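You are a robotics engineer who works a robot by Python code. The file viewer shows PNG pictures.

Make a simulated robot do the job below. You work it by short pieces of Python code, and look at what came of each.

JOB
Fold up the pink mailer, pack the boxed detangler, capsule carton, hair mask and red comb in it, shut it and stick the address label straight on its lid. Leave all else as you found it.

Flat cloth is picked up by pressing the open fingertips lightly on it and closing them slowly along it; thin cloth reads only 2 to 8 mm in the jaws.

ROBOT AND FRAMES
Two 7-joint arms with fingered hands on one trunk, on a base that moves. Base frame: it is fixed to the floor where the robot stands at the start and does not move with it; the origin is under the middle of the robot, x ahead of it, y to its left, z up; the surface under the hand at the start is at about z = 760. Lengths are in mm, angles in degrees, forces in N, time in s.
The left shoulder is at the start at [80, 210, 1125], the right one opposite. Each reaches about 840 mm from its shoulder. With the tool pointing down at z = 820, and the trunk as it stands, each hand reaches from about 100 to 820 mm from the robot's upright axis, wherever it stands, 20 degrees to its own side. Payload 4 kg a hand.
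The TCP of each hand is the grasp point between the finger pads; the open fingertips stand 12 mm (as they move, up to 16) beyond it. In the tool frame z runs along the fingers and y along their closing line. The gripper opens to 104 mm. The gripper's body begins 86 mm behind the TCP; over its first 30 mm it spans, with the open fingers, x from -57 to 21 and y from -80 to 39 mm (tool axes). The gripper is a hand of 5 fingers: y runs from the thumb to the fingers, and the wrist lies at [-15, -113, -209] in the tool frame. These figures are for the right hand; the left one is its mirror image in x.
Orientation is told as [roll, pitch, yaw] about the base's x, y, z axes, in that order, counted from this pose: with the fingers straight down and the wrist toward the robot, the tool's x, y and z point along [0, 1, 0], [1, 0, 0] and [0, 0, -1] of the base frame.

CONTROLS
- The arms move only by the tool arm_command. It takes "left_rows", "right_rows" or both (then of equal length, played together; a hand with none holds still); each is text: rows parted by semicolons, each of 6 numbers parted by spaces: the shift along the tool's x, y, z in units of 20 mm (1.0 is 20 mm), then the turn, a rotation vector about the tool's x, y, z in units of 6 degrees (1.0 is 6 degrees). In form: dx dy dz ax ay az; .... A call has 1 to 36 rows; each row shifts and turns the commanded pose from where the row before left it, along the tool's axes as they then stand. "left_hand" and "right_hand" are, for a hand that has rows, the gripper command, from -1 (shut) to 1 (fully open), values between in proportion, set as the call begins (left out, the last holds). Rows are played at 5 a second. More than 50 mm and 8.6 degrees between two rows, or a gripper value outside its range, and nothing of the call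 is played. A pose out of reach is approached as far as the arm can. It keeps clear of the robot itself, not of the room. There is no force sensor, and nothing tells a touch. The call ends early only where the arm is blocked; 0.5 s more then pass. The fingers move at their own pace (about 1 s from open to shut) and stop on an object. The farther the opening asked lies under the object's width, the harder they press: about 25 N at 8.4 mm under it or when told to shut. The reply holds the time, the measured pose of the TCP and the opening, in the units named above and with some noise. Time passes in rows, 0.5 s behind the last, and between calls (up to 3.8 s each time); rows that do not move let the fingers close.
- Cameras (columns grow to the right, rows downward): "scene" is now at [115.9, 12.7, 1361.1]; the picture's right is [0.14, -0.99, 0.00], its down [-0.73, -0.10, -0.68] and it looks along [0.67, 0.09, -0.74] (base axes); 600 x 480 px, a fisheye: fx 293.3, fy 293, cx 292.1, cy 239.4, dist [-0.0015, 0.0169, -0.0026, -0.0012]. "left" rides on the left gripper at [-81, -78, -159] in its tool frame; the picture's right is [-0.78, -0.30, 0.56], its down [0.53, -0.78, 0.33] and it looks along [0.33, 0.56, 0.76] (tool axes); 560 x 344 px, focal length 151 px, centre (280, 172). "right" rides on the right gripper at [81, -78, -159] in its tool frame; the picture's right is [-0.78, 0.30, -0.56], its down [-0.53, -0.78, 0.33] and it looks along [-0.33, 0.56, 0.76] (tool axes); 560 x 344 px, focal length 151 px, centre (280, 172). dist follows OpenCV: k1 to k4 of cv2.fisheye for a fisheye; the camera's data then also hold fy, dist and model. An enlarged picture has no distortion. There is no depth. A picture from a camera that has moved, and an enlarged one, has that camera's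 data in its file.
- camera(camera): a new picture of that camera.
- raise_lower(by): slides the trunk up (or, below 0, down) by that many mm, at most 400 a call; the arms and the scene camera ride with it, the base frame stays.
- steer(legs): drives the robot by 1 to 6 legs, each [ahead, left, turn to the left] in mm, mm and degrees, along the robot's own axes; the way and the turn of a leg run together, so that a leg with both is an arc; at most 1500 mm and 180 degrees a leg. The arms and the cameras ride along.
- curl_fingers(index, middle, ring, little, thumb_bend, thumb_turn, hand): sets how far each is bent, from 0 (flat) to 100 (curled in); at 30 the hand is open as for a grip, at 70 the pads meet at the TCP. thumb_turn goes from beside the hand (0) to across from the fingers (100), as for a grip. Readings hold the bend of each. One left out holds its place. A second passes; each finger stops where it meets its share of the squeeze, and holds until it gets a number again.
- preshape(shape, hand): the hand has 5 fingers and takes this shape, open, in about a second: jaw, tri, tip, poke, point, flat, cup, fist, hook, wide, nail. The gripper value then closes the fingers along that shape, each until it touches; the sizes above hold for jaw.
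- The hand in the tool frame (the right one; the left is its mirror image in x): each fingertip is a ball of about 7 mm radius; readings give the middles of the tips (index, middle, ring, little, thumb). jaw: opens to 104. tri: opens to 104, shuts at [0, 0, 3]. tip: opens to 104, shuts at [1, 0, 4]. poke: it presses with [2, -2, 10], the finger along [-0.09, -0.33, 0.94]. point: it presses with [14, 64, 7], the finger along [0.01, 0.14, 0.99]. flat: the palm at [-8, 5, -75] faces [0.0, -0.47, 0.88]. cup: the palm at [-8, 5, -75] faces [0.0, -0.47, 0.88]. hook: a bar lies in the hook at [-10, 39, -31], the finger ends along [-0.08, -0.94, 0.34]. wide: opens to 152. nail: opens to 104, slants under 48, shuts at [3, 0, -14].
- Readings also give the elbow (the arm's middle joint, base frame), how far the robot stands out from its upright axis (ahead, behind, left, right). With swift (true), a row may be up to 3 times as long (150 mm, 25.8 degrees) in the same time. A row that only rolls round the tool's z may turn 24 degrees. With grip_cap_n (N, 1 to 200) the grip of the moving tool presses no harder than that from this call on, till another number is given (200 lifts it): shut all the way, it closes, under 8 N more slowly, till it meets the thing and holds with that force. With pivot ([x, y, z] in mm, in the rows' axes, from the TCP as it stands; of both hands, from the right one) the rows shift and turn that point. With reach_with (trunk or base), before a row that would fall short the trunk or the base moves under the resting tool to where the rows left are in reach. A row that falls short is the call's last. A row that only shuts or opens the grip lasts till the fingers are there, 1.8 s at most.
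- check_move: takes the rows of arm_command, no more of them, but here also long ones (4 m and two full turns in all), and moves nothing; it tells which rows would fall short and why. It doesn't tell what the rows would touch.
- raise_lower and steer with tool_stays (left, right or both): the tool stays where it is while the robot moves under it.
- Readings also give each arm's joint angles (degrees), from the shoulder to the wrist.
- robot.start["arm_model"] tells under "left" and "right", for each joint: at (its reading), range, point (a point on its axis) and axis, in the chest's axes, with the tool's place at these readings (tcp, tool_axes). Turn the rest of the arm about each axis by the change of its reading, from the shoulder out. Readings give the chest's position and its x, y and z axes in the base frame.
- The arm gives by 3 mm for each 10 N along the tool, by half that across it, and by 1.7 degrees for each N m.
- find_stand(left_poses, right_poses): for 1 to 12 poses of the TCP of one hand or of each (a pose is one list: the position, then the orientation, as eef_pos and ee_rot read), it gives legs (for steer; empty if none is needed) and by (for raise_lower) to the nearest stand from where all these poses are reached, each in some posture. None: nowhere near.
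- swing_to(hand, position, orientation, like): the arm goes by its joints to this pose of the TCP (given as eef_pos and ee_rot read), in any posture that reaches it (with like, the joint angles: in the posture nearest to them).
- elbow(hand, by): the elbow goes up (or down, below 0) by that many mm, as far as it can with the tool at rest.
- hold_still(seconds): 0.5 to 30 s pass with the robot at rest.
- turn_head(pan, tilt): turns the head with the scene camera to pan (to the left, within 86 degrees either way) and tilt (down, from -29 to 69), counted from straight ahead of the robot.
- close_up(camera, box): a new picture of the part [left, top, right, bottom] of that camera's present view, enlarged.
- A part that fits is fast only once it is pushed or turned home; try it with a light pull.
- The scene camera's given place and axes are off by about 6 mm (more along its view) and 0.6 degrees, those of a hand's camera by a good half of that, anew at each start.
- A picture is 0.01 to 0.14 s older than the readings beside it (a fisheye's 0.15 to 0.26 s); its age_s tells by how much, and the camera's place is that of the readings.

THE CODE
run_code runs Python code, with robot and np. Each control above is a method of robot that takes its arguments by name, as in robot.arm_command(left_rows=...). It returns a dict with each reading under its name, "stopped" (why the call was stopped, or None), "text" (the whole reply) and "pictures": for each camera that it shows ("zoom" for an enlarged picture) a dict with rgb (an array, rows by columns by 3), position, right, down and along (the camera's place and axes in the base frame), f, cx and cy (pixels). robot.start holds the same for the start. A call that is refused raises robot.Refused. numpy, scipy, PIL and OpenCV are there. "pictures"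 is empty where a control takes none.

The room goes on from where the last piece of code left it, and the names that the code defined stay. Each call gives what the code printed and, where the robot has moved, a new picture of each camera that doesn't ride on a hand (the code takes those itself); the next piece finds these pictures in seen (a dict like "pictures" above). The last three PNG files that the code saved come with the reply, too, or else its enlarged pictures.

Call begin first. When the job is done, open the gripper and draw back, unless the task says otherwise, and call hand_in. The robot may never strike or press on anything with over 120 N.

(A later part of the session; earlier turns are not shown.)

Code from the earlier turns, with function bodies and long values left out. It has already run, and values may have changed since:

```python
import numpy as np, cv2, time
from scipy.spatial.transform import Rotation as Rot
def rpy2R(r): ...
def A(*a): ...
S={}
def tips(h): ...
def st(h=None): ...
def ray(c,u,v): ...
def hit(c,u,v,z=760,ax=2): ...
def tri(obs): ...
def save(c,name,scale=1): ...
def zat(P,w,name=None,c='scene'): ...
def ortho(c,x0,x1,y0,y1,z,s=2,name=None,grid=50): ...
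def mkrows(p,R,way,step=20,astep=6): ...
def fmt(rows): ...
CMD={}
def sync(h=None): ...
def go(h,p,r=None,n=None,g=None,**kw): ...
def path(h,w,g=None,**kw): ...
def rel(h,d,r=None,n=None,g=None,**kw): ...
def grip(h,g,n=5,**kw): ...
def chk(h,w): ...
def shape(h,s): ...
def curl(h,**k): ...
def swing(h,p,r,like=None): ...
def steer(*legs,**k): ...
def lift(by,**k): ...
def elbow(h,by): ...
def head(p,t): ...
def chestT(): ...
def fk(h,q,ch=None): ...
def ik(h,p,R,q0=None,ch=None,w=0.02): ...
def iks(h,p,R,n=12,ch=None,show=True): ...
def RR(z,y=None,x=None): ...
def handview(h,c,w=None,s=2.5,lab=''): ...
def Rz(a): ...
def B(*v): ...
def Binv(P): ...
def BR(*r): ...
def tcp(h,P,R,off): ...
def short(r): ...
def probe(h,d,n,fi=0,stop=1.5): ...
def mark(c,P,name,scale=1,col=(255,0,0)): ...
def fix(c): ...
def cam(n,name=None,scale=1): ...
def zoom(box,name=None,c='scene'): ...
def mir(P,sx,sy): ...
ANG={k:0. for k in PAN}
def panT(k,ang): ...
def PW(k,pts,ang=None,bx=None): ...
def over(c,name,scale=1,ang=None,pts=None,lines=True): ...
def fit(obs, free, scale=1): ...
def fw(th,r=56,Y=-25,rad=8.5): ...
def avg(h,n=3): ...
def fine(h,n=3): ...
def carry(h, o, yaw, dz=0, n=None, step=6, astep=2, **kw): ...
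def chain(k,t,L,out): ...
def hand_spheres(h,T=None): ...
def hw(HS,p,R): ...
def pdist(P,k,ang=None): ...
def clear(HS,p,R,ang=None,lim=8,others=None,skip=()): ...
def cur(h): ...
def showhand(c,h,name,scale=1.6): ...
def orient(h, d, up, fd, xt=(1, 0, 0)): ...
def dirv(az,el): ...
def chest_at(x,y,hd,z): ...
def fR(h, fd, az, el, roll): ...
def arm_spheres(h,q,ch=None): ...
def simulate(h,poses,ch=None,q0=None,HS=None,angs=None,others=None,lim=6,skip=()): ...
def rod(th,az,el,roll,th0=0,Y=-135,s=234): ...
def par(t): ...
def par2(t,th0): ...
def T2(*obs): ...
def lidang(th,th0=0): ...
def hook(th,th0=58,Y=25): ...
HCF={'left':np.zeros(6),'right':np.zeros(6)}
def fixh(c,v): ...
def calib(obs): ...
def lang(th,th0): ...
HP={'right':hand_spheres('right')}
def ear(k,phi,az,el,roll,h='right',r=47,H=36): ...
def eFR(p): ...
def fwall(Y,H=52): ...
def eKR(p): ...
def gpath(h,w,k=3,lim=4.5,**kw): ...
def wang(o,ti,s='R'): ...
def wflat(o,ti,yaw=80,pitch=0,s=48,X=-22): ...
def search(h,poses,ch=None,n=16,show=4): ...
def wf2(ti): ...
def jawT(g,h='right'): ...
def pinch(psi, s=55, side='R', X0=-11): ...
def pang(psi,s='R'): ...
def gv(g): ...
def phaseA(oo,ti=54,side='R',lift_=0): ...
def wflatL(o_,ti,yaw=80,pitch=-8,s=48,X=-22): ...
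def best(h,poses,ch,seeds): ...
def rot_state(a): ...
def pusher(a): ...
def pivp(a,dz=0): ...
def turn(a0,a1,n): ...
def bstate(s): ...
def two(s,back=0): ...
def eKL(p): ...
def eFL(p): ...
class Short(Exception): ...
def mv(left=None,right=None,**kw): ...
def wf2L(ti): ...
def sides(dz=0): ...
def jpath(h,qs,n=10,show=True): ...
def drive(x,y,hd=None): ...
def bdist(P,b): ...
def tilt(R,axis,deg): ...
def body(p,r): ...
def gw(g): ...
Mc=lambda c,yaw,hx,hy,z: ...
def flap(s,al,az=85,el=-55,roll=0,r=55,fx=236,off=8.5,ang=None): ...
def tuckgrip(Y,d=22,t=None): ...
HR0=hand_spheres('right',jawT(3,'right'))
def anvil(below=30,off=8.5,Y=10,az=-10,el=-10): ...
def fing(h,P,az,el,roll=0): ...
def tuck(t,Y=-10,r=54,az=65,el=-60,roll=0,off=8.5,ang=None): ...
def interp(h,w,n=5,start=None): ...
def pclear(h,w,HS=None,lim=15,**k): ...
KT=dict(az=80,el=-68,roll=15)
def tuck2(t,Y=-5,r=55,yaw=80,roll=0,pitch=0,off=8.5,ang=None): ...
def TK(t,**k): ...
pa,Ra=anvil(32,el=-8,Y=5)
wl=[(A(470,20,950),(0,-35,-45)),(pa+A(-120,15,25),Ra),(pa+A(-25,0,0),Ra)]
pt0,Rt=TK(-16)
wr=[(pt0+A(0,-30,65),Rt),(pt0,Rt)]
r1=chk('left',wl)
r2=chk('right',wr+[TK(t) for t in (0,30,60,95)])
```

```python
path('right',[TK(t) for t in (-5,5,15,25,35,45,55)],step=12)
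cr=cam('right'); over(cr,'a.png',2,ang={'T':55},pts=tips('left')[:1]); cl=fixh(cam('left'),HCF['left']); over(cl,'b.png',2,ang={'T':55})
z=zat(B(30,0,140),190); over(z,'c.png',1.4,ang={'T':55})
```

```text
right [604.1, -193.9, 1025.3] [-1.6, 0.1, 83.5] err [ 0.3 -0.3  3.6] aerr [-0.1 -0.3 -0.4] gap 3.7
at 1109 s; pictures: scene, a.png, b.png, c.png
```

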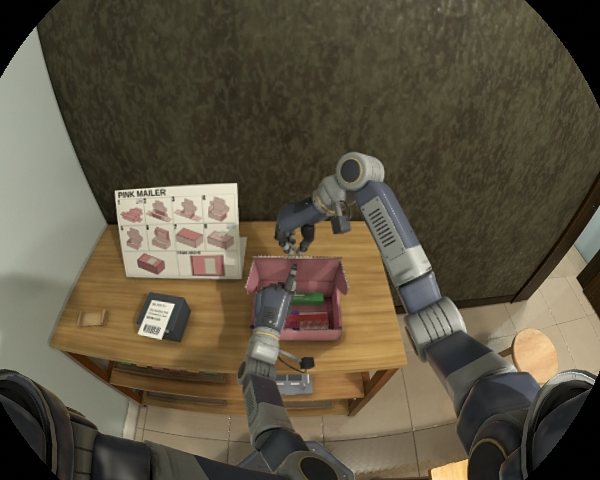

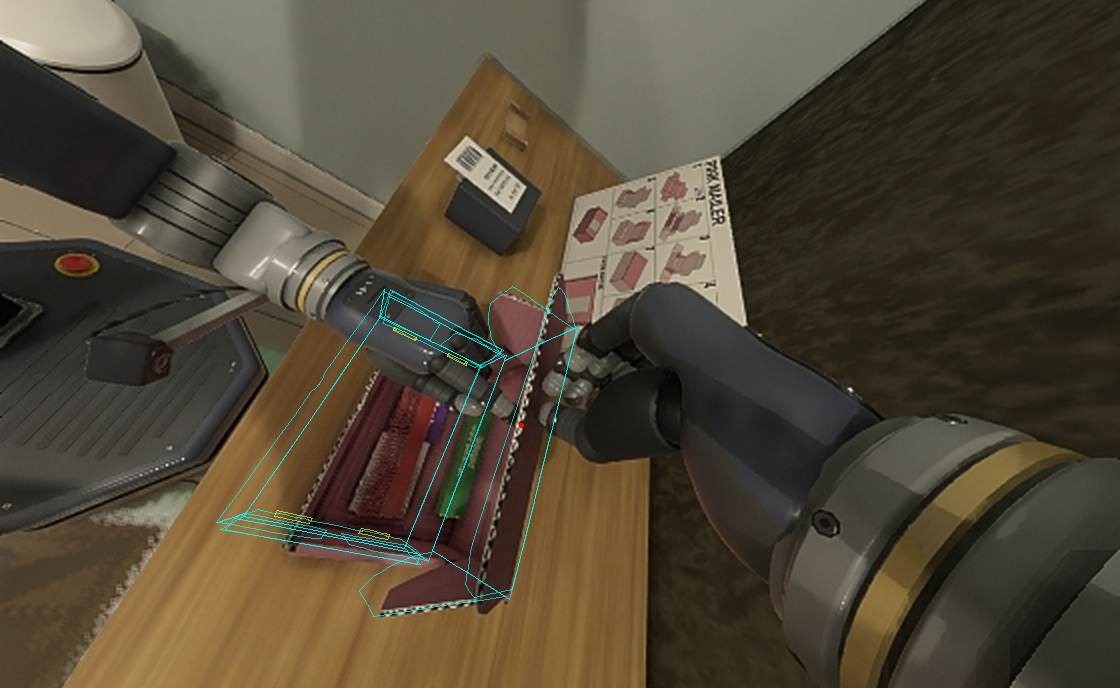

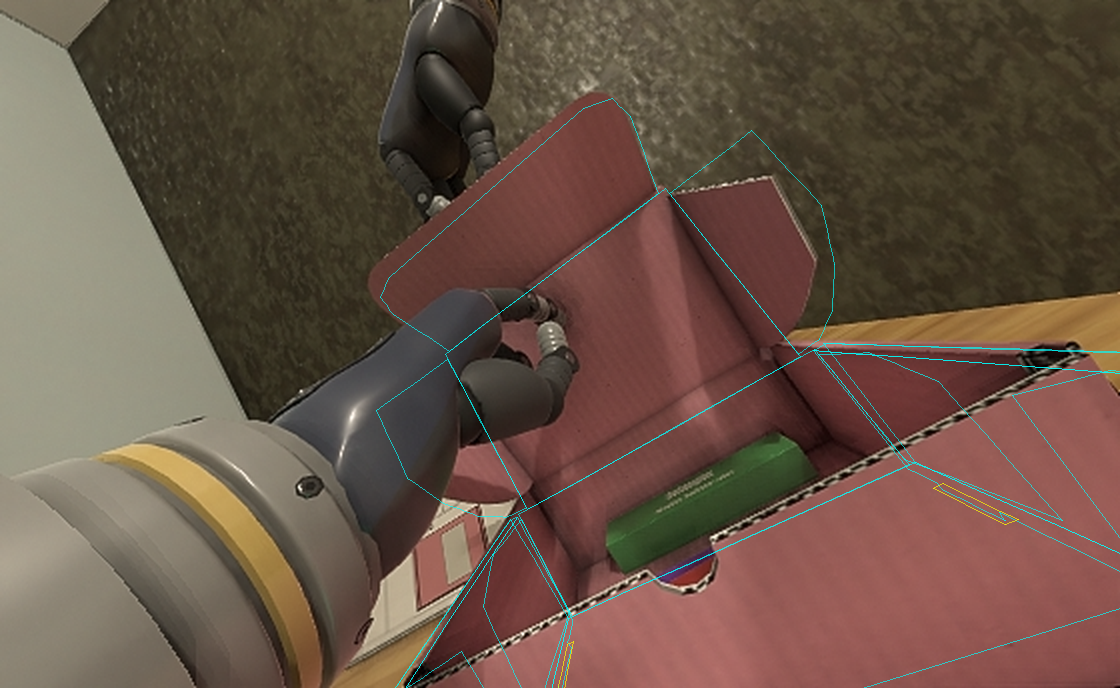

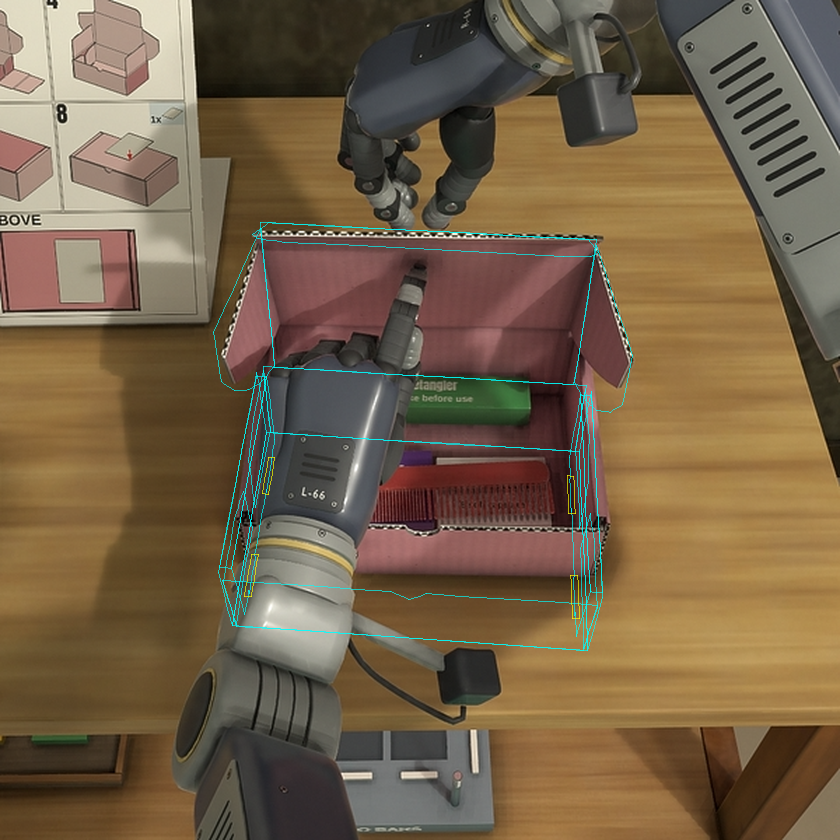

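```python
obs=[(z,'F',(-150,-113.5),(603,529),1.4),(z,'base',(-73,-113.5),(588,576),1.4),(z,'F',(-150,0),(420,527),1.4),(z,'wR',(257,-173),(630,362),1.4),(z,'wL',(257,173),(224,354),1.4),
(cl,'wR',(257,-173),(774,178),2),(cl,'wR',(211,-173),(815,258),2),(cl,'lid',(288,-105),(667,190),2),(cl,'T',(354,-94),(603,93),2),(cl,'F',(-150,0),(682,557),2),(cl,'F',(-150,-113.5),(1075,352),2)]
fit(obs,['x','y','yaw','lid','T','wR','wL'])
path('right',[TK(t) for t in (45,35,25)],step=12) if False else None
rel('right',(25,0,20),step=8); rel('right',(0,0,55),step=20)
path('left',[(pa+A(-40,0,0),Ra),(pa+A(-120,15,25),Ra)],step=20)
cl=fixh(cam('left'),HCF['left']); over(cl,'b.png',2,lines=False)
z=zat(B(30,0,140),190); over(z,'a.png',1.7,lines=False)
```

```text
{'x': 585.2, 'y': -199.3, 'yaw': 1.5, 'lid': 19.3, 'T': 21.3, 'wR': 71.5, 'wL': 74.1} res [1.7 2.6 0.8 1.  0.2 3.  3.6 2.4 6.  0.6 2.2]
right [629.4, -194.9, 1042.8] [-1.2, 0.2, 83.9] err [ 0.6 -1.3  1.1] aerr [-0.2  0.1  0. ] gap 3.4
right [630.6, -194.1, 1097.6] [-1.2, 0.2, 83.9] err [ 1.8 -0.5  0.9] aerr [-0.2  0.1  0. ] gap 2.9
left [477.7, -158.9, 915.2] [0.3, -59.7, -8.3] err [3.4 0.3 0.1] aerr [-0.3 -0.1  0.2] gap 0.1
at 1114 s; pictures: scene, b.png, a.png
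```

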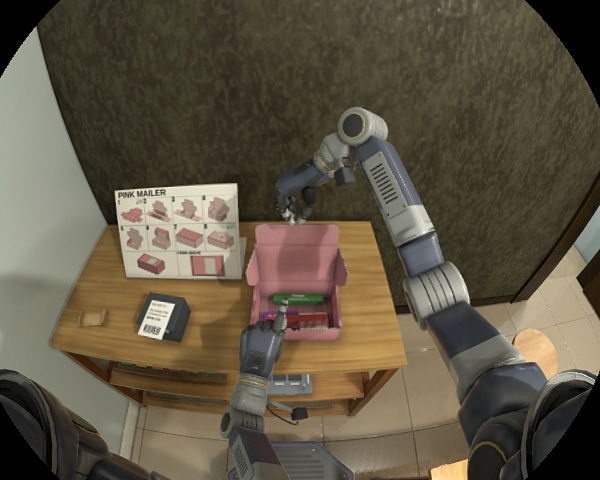

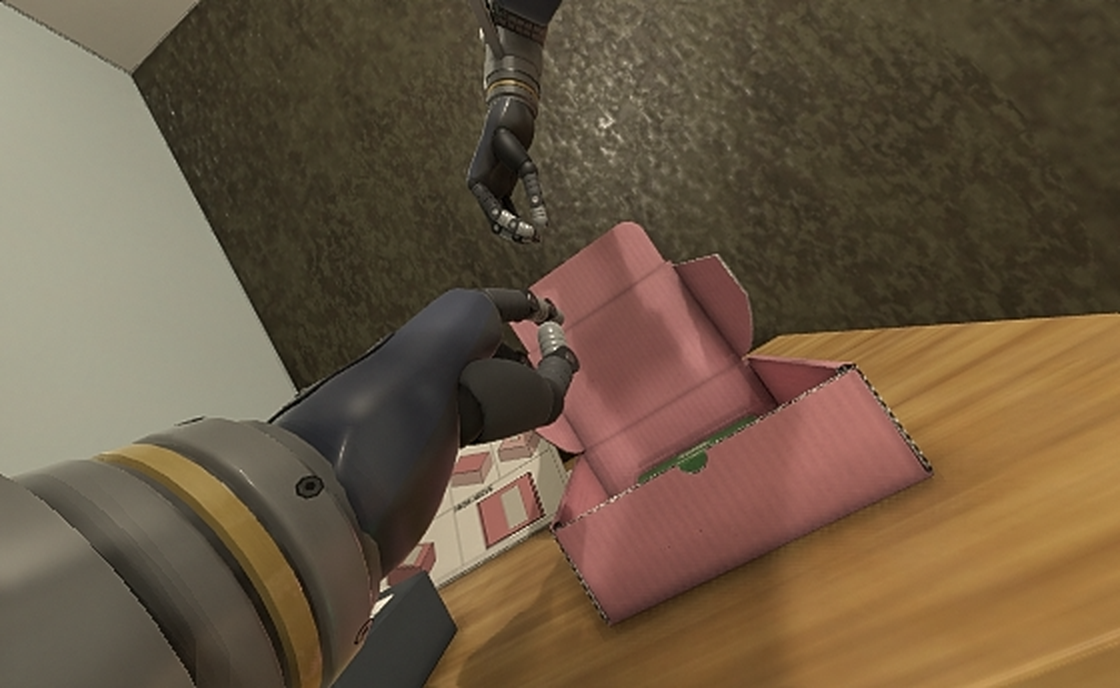

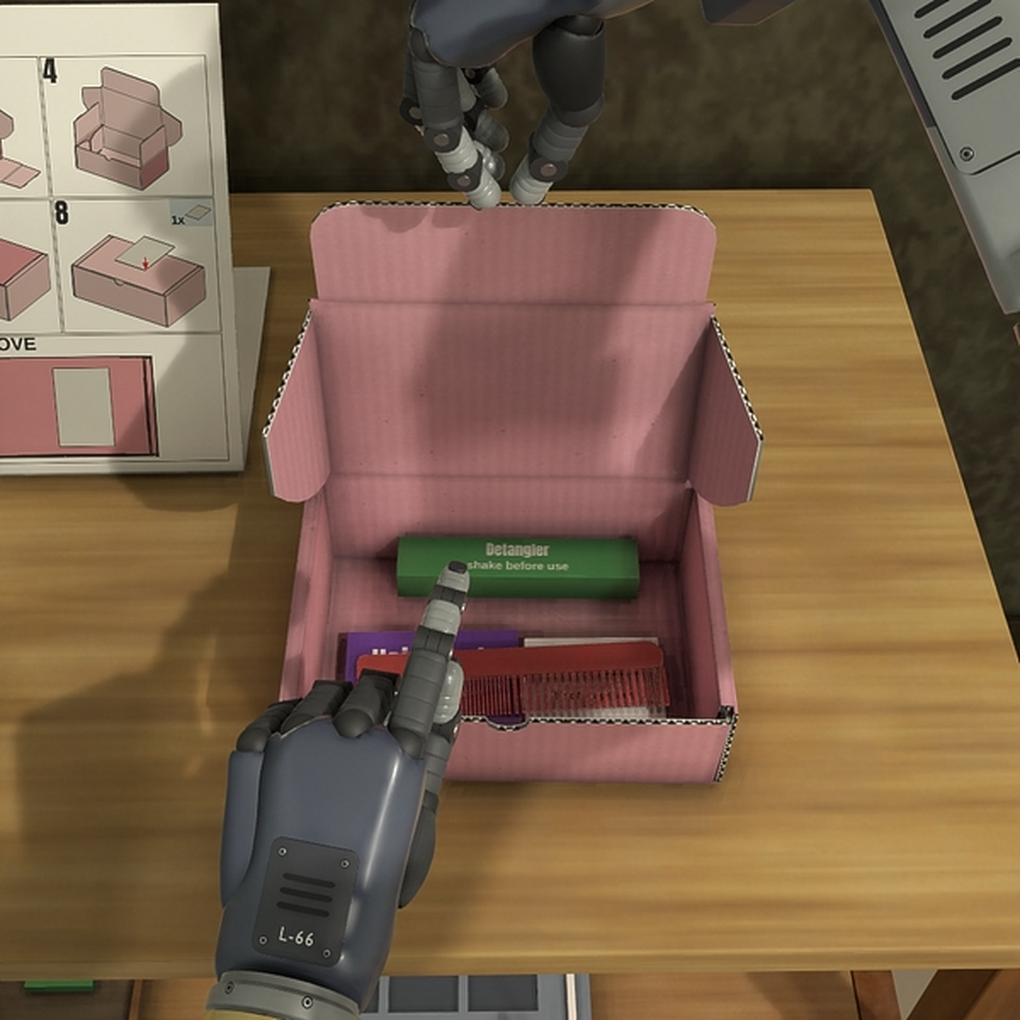

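```python
obs=[(z,'F',(-150,-113.5),(729,722)),(z,'base',(-73,-113.5),(714,781)),(z,'F',(-150,0),(507,719)),(z,'lid',(288,-105),(714,305)),(z,'wR',(257,-173),(762,437)),(z,'wR',(211,-173),(751,498)),
(z,'lid',(288,105),(311,301)),(z,'wL',(257,173),(264,434)),(z,'wL',(211,173),(273,494)),(z,'T',(360,0),(514,205)),
(cl,'wR',(257,-173),(717,255),2),(cl,'lid',(288,-105),(671,262),2),(cl,'F',(-150,-113.5),(855,367),2),(cl,'F',(-150,113.5),(553,527),2),(cl,'T',(354,-94),(630,223),2)]
fit(obs,['x','y','yaw','lid','T','wR','wL'],1.7)
w=[(A(470,-60,960),(0,-55,-15)),(A(520,80,1000),(0,-45,-35))]
pclear('left',w); chk('left',w); path('left',w,step=25); st('left')
```

```text
{'x': 588.4, 'y': -199.4, 'yaw': 2.1, 'lid': 3.0, 'T': 4.7, 'wR': 71.8, 'wL': 73.6} res [0.6 1.2 0.3 0.9 0.9 1.4 0.3 0.2 1.3 0.5 2.2 0.5 0.4 3.3 2.6]
every row is in reach
left fingertips at the last pose, as now bent (base frame): [[552.0, 45.0, 1044.0], [492.0, 115.0, 1035.0], [495.0, 131.0, 1036.0], [499.0, 142.0, 1040.0], [515.0, 64.0, 1041.0]]
left [521.8, 80.9, 999.8] [-0.5, -45.1, -34.8] err [ 1.8  0.9 -0.2] aerr [-0.3  0.1 -0.2] gap 0.1
left [521.8, 80.9, 999.8] [-0.5, -45.1, -34.8] gap 0.1 q [71.3, 12.3, -35.1, 95.8, 84.8, -76.2, -71.2] elb [116.7, 54.1, 967.9]
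t 1117.1 stopped None base [45.8, -208.4, 2.9] chest [47.1, -209.4, 1265.4]
at 1117 s; pictures: scene
```

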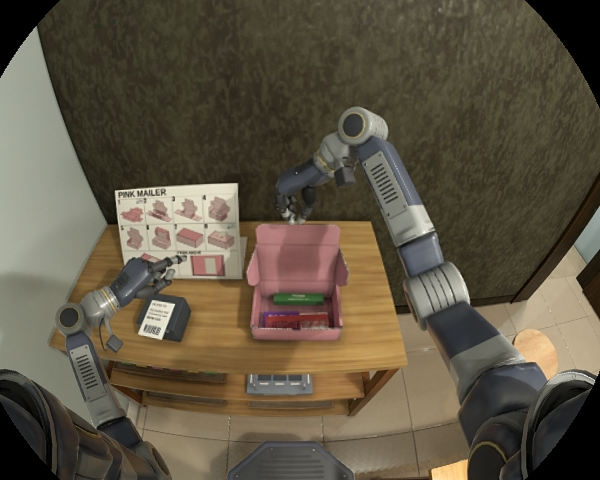

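```python
def tp(t,lid,pitch,r=54,Y=5):
    p=PW('T',[(288+r,Y,0)],{'T':t,'lid':lid})[0];R=BR(0,-pitch,0)
    return p-R@A(0,0,3),R
l0,t0=ANG['lid'],ANG['T']; w0=l0+t0+ANG['K']-90; print(w0)
pg,Rg=tp(t0,l0,w0)
seq=[(5,-5,-2),(15,-5,12),(25,-5,23),(35,-5,31),(45,-5,38),(55,-5,44),(65,-5,50),(75,-5,56),(85,-5,62),(95,-5,68),(102,-5,72)]
W=[tp(*s) for s in seq]
simulate('right',[(pg+A(0,0,60),Rg),(pg,Rg)]+W,q0=A(S['right_joint angles']),HS=HR0,angs=[{},{}]+[{'T':s[0],'lid':s[1]} for s in seq],lim=6)
chk('right',[(pg+A(0,0,60),Rg),(pg,Rg)]+W)
```

```text
2.6075159395152667
0 e0 mg21 [-6, 62, -30, 72, 7, -94, 34] elb [ 390. -385. 1109.] wr [ 548. -211. 1297.] [] []
1 e0 mg28 [-5, 55, -32, 72, 5, -87, 36] elb [ 369. -393. 1078.] wr [ 548. -211. 1237.] ['T-midT 1', 'T-idxT 1', 'T-thumbT 1', 'T-ringT 1', 'T-litT 3'] []
2 e0 mg30 [-7, 61, -30, 59, 9, -85, 33] elb [ 387. -381. 1106.] wr [ 592. -209. 1244.] ['T-thumbT 0', 'T-idxT 1', 'T-midT 1', 'T-ringT 1', 'T-litT 3'] []
3 e0 mg37 [-4, 50, -35, 75, -2, -78, 38] elb [ 355. -401. 1061.] wr [ 533. -211. 1212.] ['T-thumbT 0', 'T-idxT 1', 'T-midT 1', 'T-ringT 1', 'T-litT 1'] []
4 e0 mg44 [-1, 42, -39, 84, -14, -71, 43] elb [ 323. -414. 1031.] wr [ 492. -213. 1177.] ['T-thumbT 0', 'T-idxT 1', 'T-midT 1', 'T-ringT 1', 'T-litT 1'] []
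5 e0 mg51 [0, 35, -42, 88, -24, -64, 48] elb [ 294. -422. 1010.] wr [ 464. -214. 1147.] ['T-thumbT 0', 'T-idxT 1', 'T-midT 1', 'T-ringT 1', 'T-litT 2'] []
6 e0 mg57 [2, 29, -44, 90, -36, -58, 54] elb [ 267. -427.  995.] wr [ 442. -215. 1116.] ['T-thumbT 0', 'T-idxT 1', 'T-midT 1', 'T-ringT 1', 'T-litT 3'] []
7 e0 mg57 [3, 24, -46, 90, -47, -52, 61] elb [ 242. -431.  985.] wr [ 426. -215. 1086.] ['T-midT 0', 'T-idxT 0', 'T-thumbT 1', 'T-ringT 2', 'T-litT 4'] []
8 e0 mg59 [5, 19, -48, 88, -61, -47, 72] elb [ 221. -433.  978.] wr [ 413. -216. 1055.] ['T-midT 0', 'T-idxT 0', 'T-thumbT 0', 'T-ringT 2', 'T-litT 5'] []
9 e0 mg62 [7, 16, -50, 85, -76, -45, 85] elb [ 205. -436.  974.] wr [ 405. -216. 1022.] ['T-midT 0', 'T-idxT 0', 'T-thumbT 0', 'T-ringT 2', 'T-litT 6'] []
10 e0 mg67 [9, 15, -54, 80, -91, -46, 100] elb [ 199. -439.  973.] wr [ 400. -216.  988.] ['T-midT 0', 'T-idxT 0', 'T-thumbT 0', 'T-ringT 2'] []
11 e0 mg59 [11, 16, -58, 74, -103, -51, 113] elb [ 203. -442.  974.] wr [ 400. -216.  953.] ['T-midT -0', 'T-idxT -0', 'T-thumbT 0', 'T-ringT 2'] []
12 e0 mg51 [10, 17, -61, 69, -108, -56, 121] elb [ 211. -443.  976.] wr [ 402. -216.  930.] ['T-midT -0', 'T-idxT -0', 'T-thumbT -0', 'T-ringT 2'] []
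every row is in reach
right fingertips at the last pose, as now bent (base frame): [[643.0, -186.0, 979.0], [644.0, -203.0, 980.0], [641.0, -220.0, 981.0], [630.0, -235.0, 987.0], [636.0, -193.0, 962.0]]
at 1117 s; pictures: scene
```

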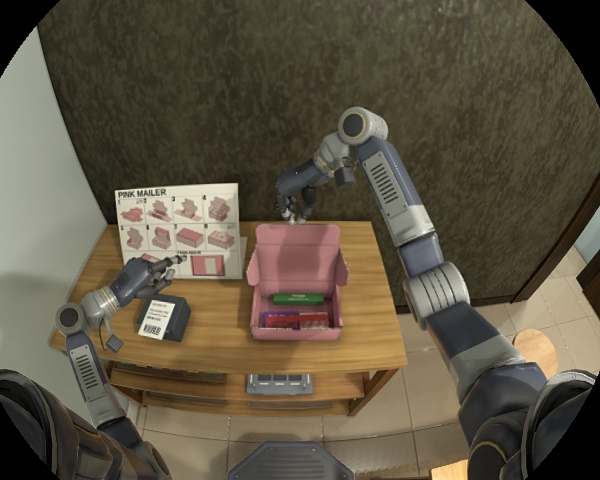

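```python
go('right',pg+A(0,0,62),Rg,g=gv(36),step=25); fine('right'); go('right',pg,Rg,step=15)
grip('right',-1,n=6,grip_cap_n=25)
path('right',W[:4],step=8,astep=4)
a={'T':35,'lid':-5}
cl=fixh(cam('left'),HCF['left']); over(cl,'b.png',2,ang=a)
z=zat(B(30,0,140),190); over(z,'a.png',1.5,ang=a)
```

```text
right [671.8, -189.5, 1092.6] [0.0, -2.9, 2.0] err [ 1.4  1.9 -2.4] aerr [ 0.  -0.3 -0.1] gap 34.5
right [671.3, -192.3, 1094.0] [-0.1, -2.2, 2.2] err [ 0.9 -0.9 -1. ] aerr [-0.1  0.4  0.1] gap 34.5
right [670.0, -192.3, 1034.8] [-0.1, -2.2, 2.2] err [-0.4 -0.9  1.8] aerr [-0.1  0.4  0.1] gap 34.5
right [670.0, -192.5, 1034.7] [0.0, -2.2, 2.3] err [-0.4 -1.1  1.7] aerr [-0.   0.4  0.2] gap 0.1
right [667.0, -191.1, 1029.6] [-0.5, -30.8, 2.5] err [-1.1  0.4  4. ] aerr [-0.4  0.2  0.2] gap 0.1
at 1130 s; pictures: scene, b.png, a.png
```

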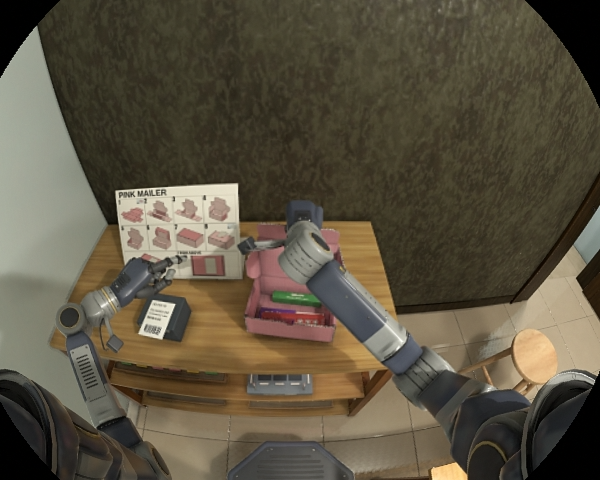

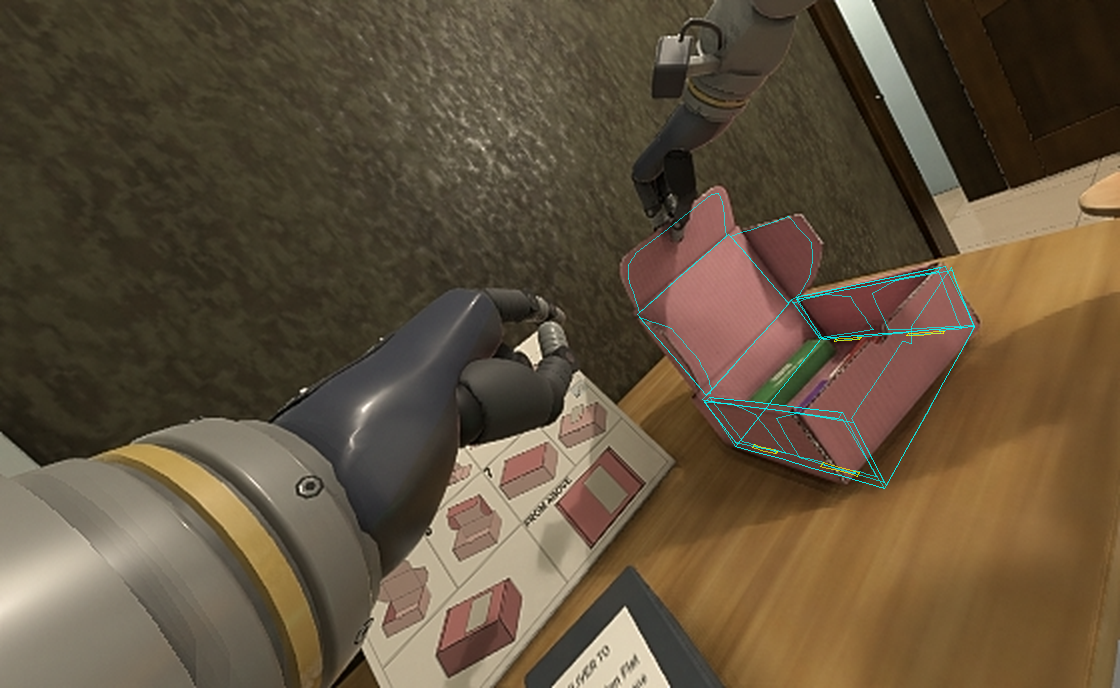

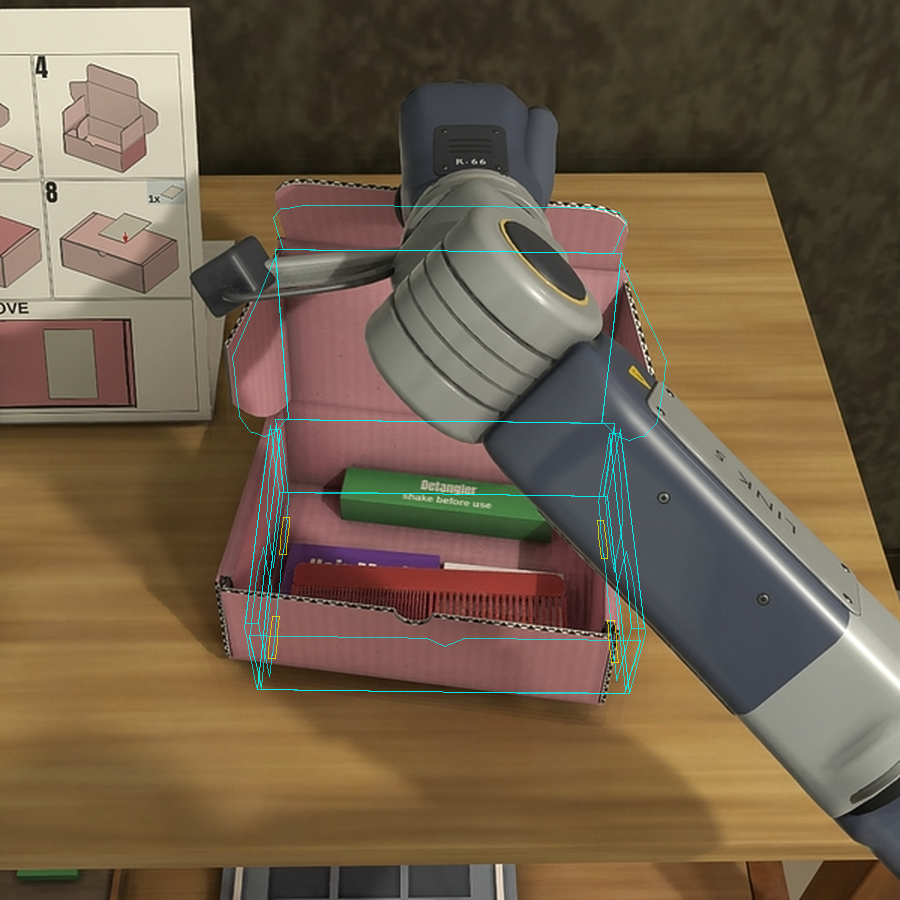

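```python
path('right',[W[2],W[1],tp(8,-2,3)],step=8,astep=4)
cl=fixh(cam('left'),HCF['left']); over(cl,'b.png',2,lines=False)
z=zat(B(30,0,140),190); over(z,'a.png',1.7,lines=False)
```

```text
right [685.8, -193.0, 1034.1] [-0.1, -2.6, 2.0] err [ 1.6 -2.1  2. ] aerr [-0.1  0.4 -0.1] gap 0.1
at 1132 s; pictures: scene, b.png, a.png
```

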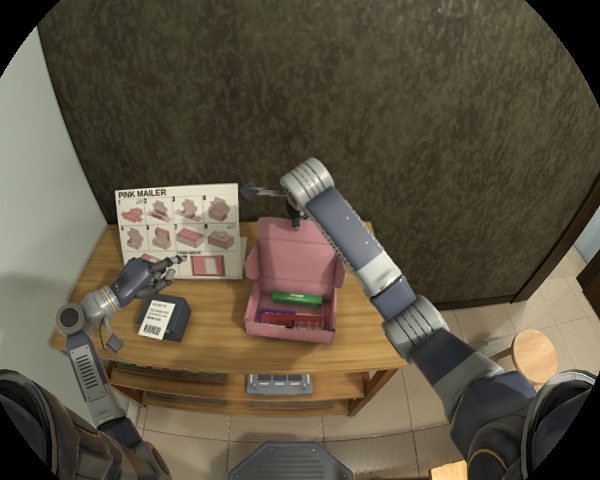

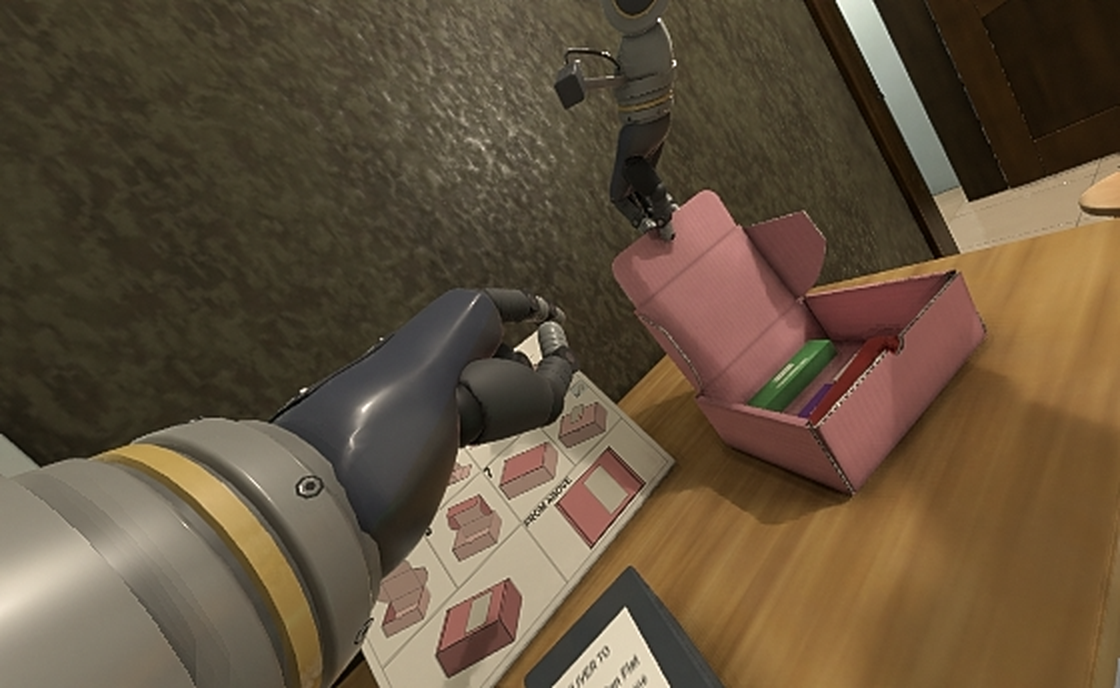

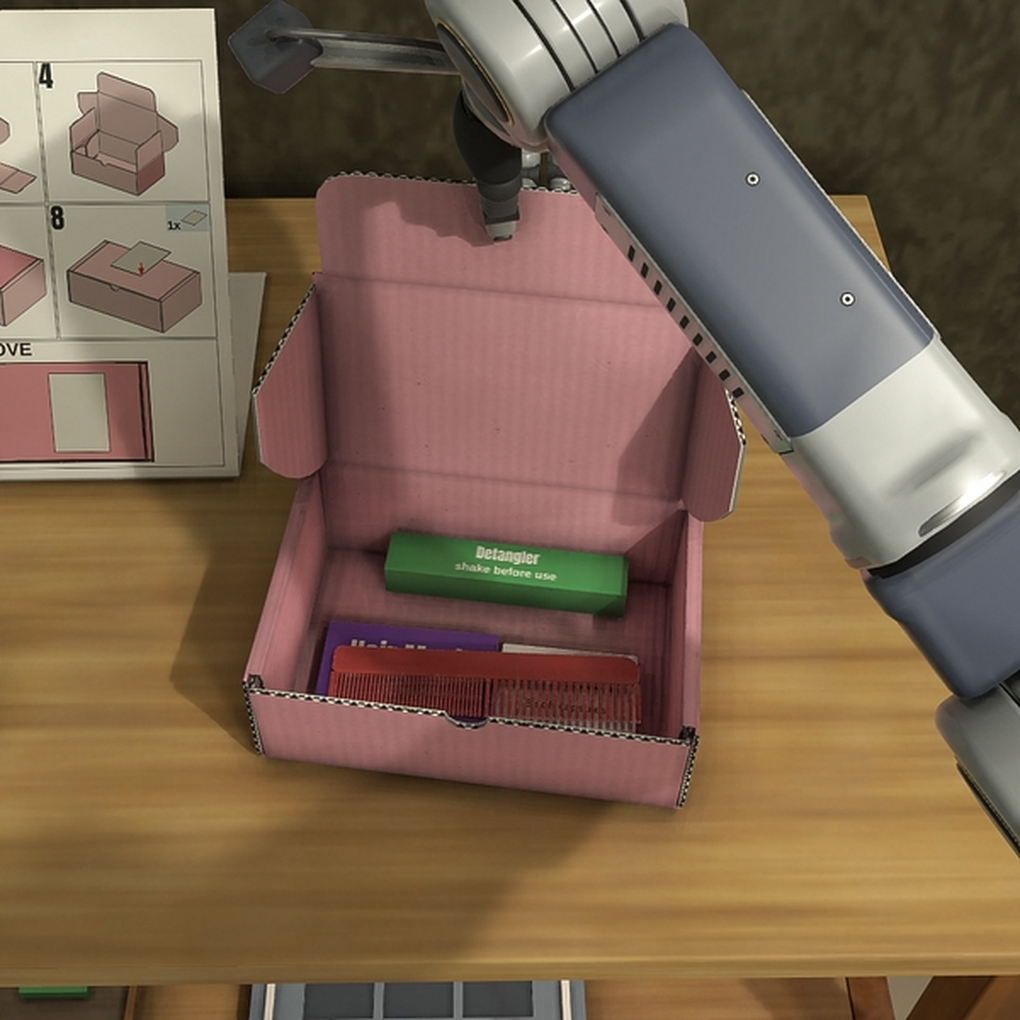

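```python
TW=Rot.from_rotvec([0,0,np.radians(-8)]).as_matrix()
go('right',CMD['right'][0],CMD['right'][1]@TW,n=4)
cl=fixh(cam('left'),HCF['left']); over(cl,'b.png',2,lines=False)
z=zat(B(30,0,140),190); over(z,'a.png',1.7,lines=False)
```

```text
right [684.8, -191.8, 1033.8] [-0.3, -2.8, 9.8] err [ 0.6 -0.9  1.7] aerr [ 0.1  0.2 -0.3] gap 0.1
at 1133 s; pictures: scene, b.png, a.png
```

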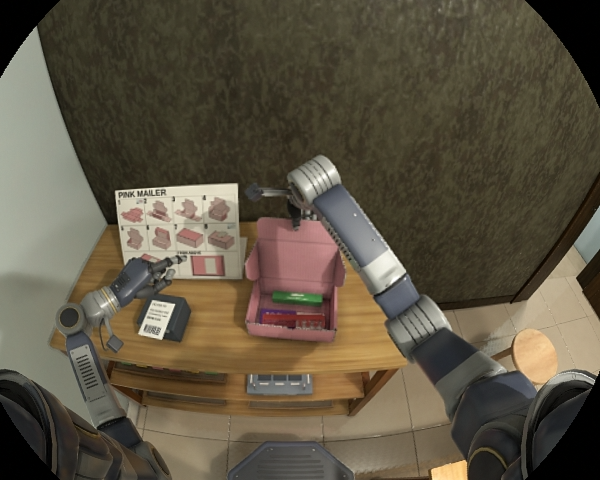

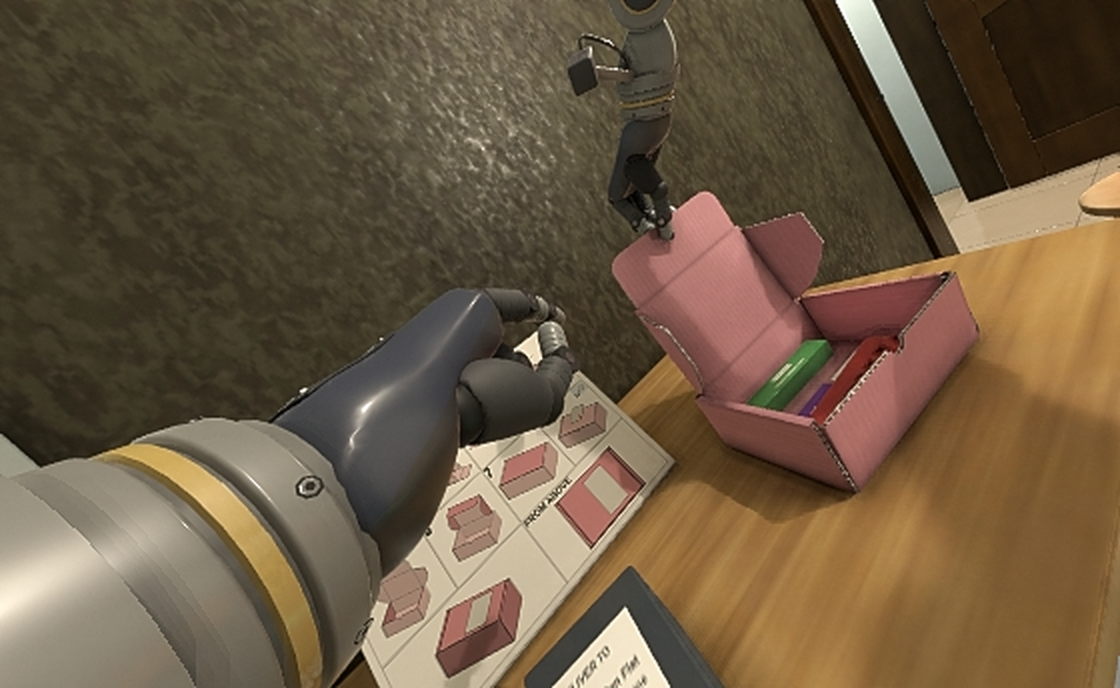

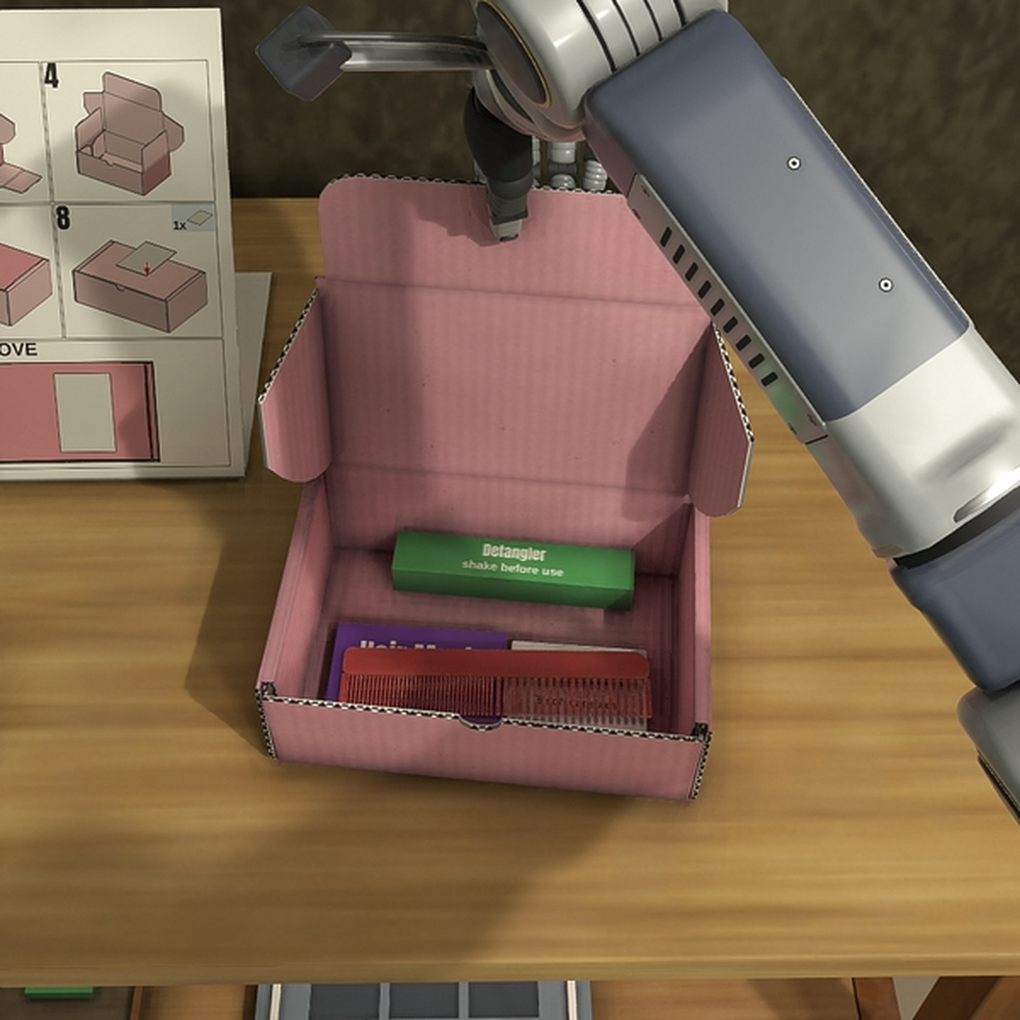

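```python
obs=[(z,'F',(-150,-113.5),(702,740)),(z,'base',(-73,-113.5),(690,799)),(z,'F',(-150,0),(481,718)),(z,'wR',(257,-173),(752,441)),(z,'wR',(211,-173),(741,506)),
(z,'lid',(288,105),(317,279)),(z,'wL',(257,173),(260,401)),(z,'wL',(211,173),(268,464)),(z,'F',(-150,113.5),(264,696)),(z,'base',(-73,113.5),(277,758)),
(cl,'wR',(257,-173),(803,213),2),(cl,'lid',(288,-105),(740,227),2),(cl,'F',(-150,-113.5),(952,273),2),(cl,'F',(-150,113.5),(821,428),2),(cl,'lid',(288,105),(636,313),2),(cl,'T',(354,-94),(708,193),2),(cl,'T',(354,94),(613,265),2)]
fit(obs,['x','y','yaw','lid','T','wR','wL'],1.7)
pc,Rc_=CMD['right']; pin=pc+Rc_@A(0,0,3)
Rt_,tt_=panT('T',ANG); q=(Binv(pin[None])[0]-A(0,0,1.5)-tt_)@Rt_; print('pinch in flat coords',q.round(1))
ph,Rh=fing('left',B(-48,109,87.5),-75,-35)
seq=[(15,-5,12),(25,-5,23),(35,-5,31),(45,-5,38),(55,-5,44),(65,-5,50),(75,-5,56),(85,-5,62),(95,-5,68),(104,-5,73)]
W=[tp(*s,r=q[0]-288,Y=q[1]) for s in seq]
simulate('left',[(ph+A(0,30,60),Rh),(ph,Rh)],q0=A(S['left_joint angles']),HS=HP['left'],lim=20)
for s,w in zip(seq,W): print(s,clear(HR0,*w,{'T':s[0],'lid':s[1]},30,others=hw(HP['left'],ph,Rh),skip=('T',)))
```

```text
{'x': 592.1, 'y': -191.1, 'yaw': -3.3, 'lid': -0.2, 'T': 3.2, 'wR': 71.7, 'wL': 73.1} res [0.7 1.6 0.9 1.2 0.8 0.9 0.8 0.2 1.1 1.4 1.5 1.8 2.4 1.6 1.2 0.9 2.6]
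pinch in flat coords [341.5   5.5   2.4]
0 e0 mg27 [43, 37, -40, 50, 93, -88, -101] elb [ 224.  134. 1018.] wr [513. 211. 989.] [] []
1 e0 mg32 [37, 36, -39, 40, 94, -83, -110] elb [ 231.  117. 1013.] wr [513. 181. 929.] ['eFL-idxT 4', 'oL-idxT 3', 'tL-idxT 0', 'iL-idxT 0'] []
(15, -5, 12) []
(25, -5, 23) []
(35, -5, 31) []
(45, -5, 38) []
(55, -5, 44) []
(65, -5, 50) []
(75, -5, 56) []
(85, -5, 62) []
(95, -5, 68) []
(104, -5, 73) []
at 1133 s; pictures: none, as the robot has not moved
```

```python
w=[(ph+A(0,25,50),Rh),(ph+A(0,0,12),Rh)]
pclear('left',w,lim=20); chk('left',w); path('left',w,step=20); fine('left')
go('left',ph+A(0,0,-4),Rh,step=4); print(Binv(tips('left'))[0].round(1))
z=zat(B(-48,112,80),60,'c.png')
path('right',W[:5],step=8,astep=4)
a={'T':55,'lid':-5}
cl=fixh(cam('left'),HCF['left']); over(cl,'b.png',2,ang=a)
z=zat(B(30,0,140),190); over(z,'a.png',1.5,ang=a)
```

```text
left 8 [552. -19. 833.] ['oL-idxT 20', 'tL-idxT 20']
  left 9 [552. -24. 826.] ['eFL-idxT 16', 'oL-idxT 13', 'tL-idxT 12', 'iL-idxT 12']
every row is in reach
left fingertips at the last pose, as now bent (base frame): [[555.0, -79.0, 859.0], [555.0, 14.0, 870.0], [568.0, 22.0, 873.0], [579.0, 28.0, 878.0], [540.0, -40.0, 865.0]]
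left [556.4, -25.4, 824.8] [1.9, -32.7, -76.9] err [ 3.9 -1.2 -1. ] aerr [-0.1  0.   0. ] gap 0.1
left [552.7, -25.0, 826.4] [1.9, -32.7, -76.9] err [ 0.2 -0.8  0.6] aerr [-0.1  0.   0. ] gap 0.1
left [552.5, -24.0, 810.9] [1.9, -33.2, -77.0] err [0.  0.2 1.1] aerr [-0.6 -0.1 -0.1] gap 0.1
[-47.2 108.7  86.9]
right [657.5, -189.7, 1020.2] [-0.5, -44.2, -2.8] err [ 0.8 -0.4  6.1] aerr [-0.4 -0.2  0.1] gap 0.1
at 1143 s; pictures: scene, c.png, b.png, a.png
```

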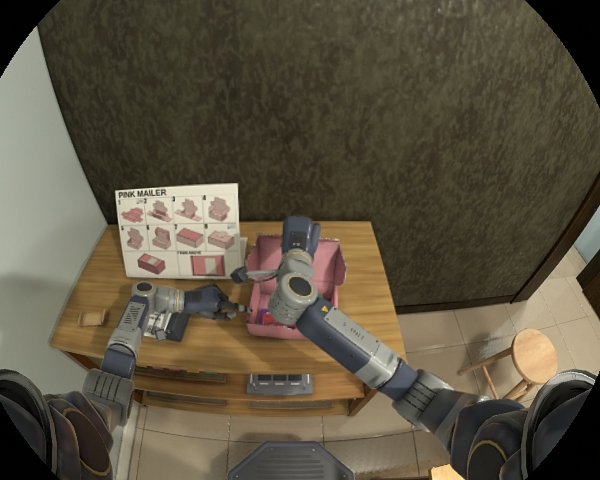

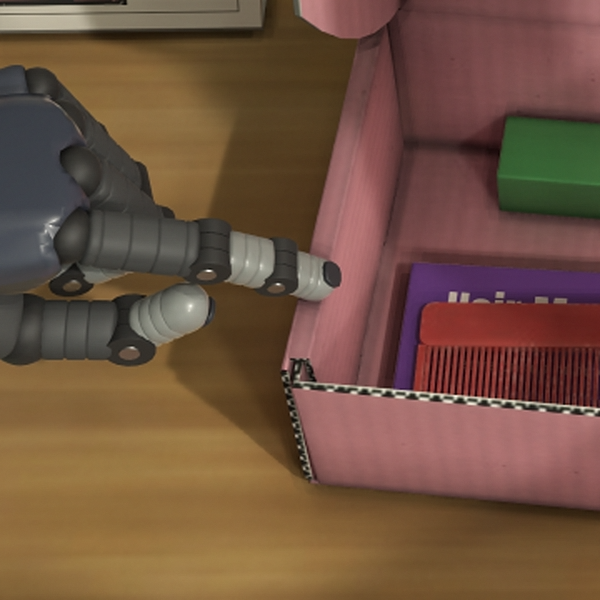

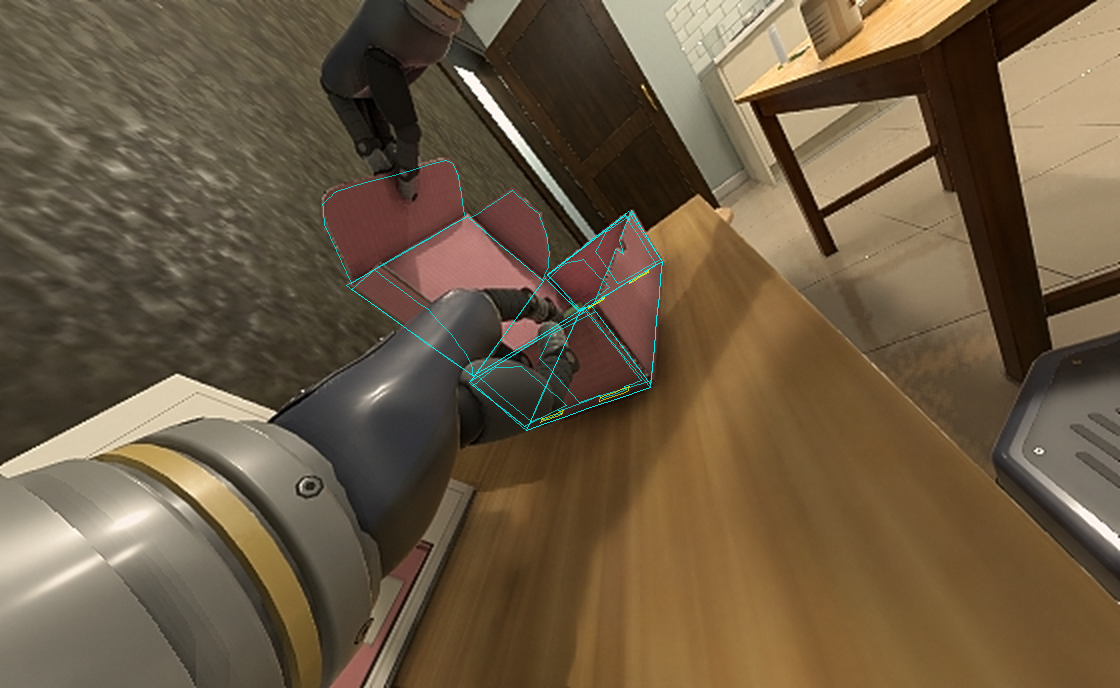

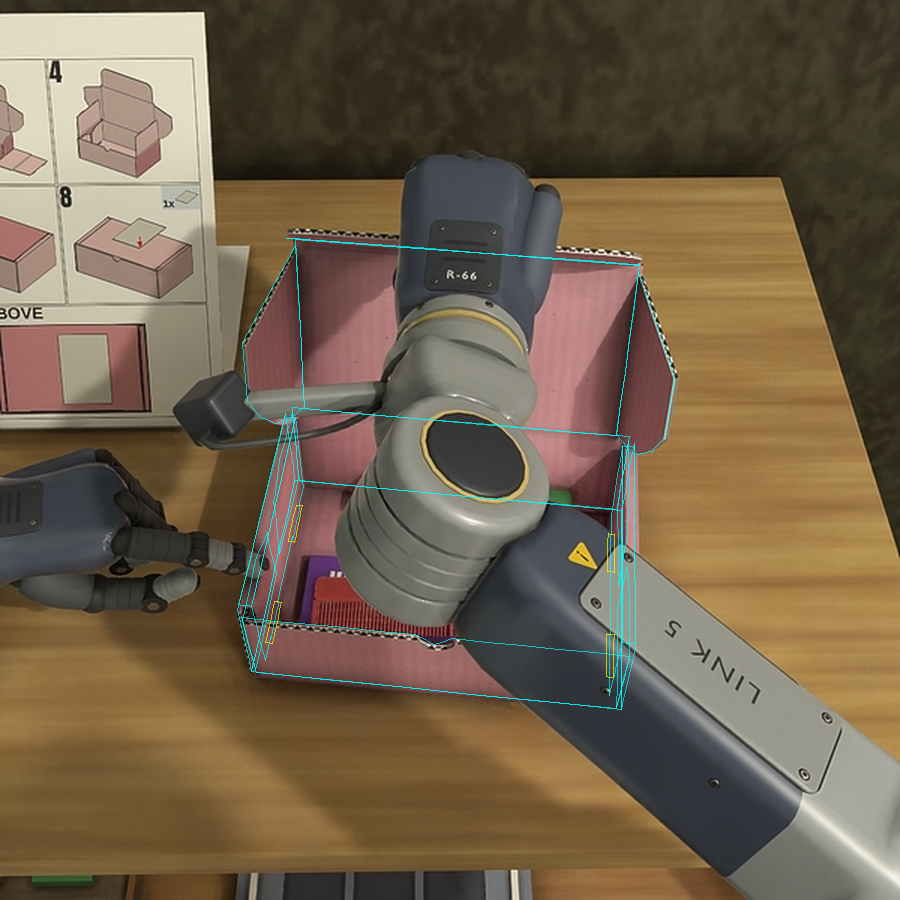

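```python
path('right',W[5:],step=8,astep=4)
a={'T':102,'lid':-5}
cl=fixh(cam('left'),HCF['left']); over(cl,'b.png',2,ang=a)
z=zat(B(30,0,140),190); over(z,'a.png',1.5,ang=a)
```

```text
right [639.4, -190.5, 977.6] [-0.5, -73.9, -2.9] err [-0.9 -2.1  6.3] aerr [-0.2 -0.9 -0.1] gap 0.1
at 1146 s; pictures: scene, b.png, a.png
```

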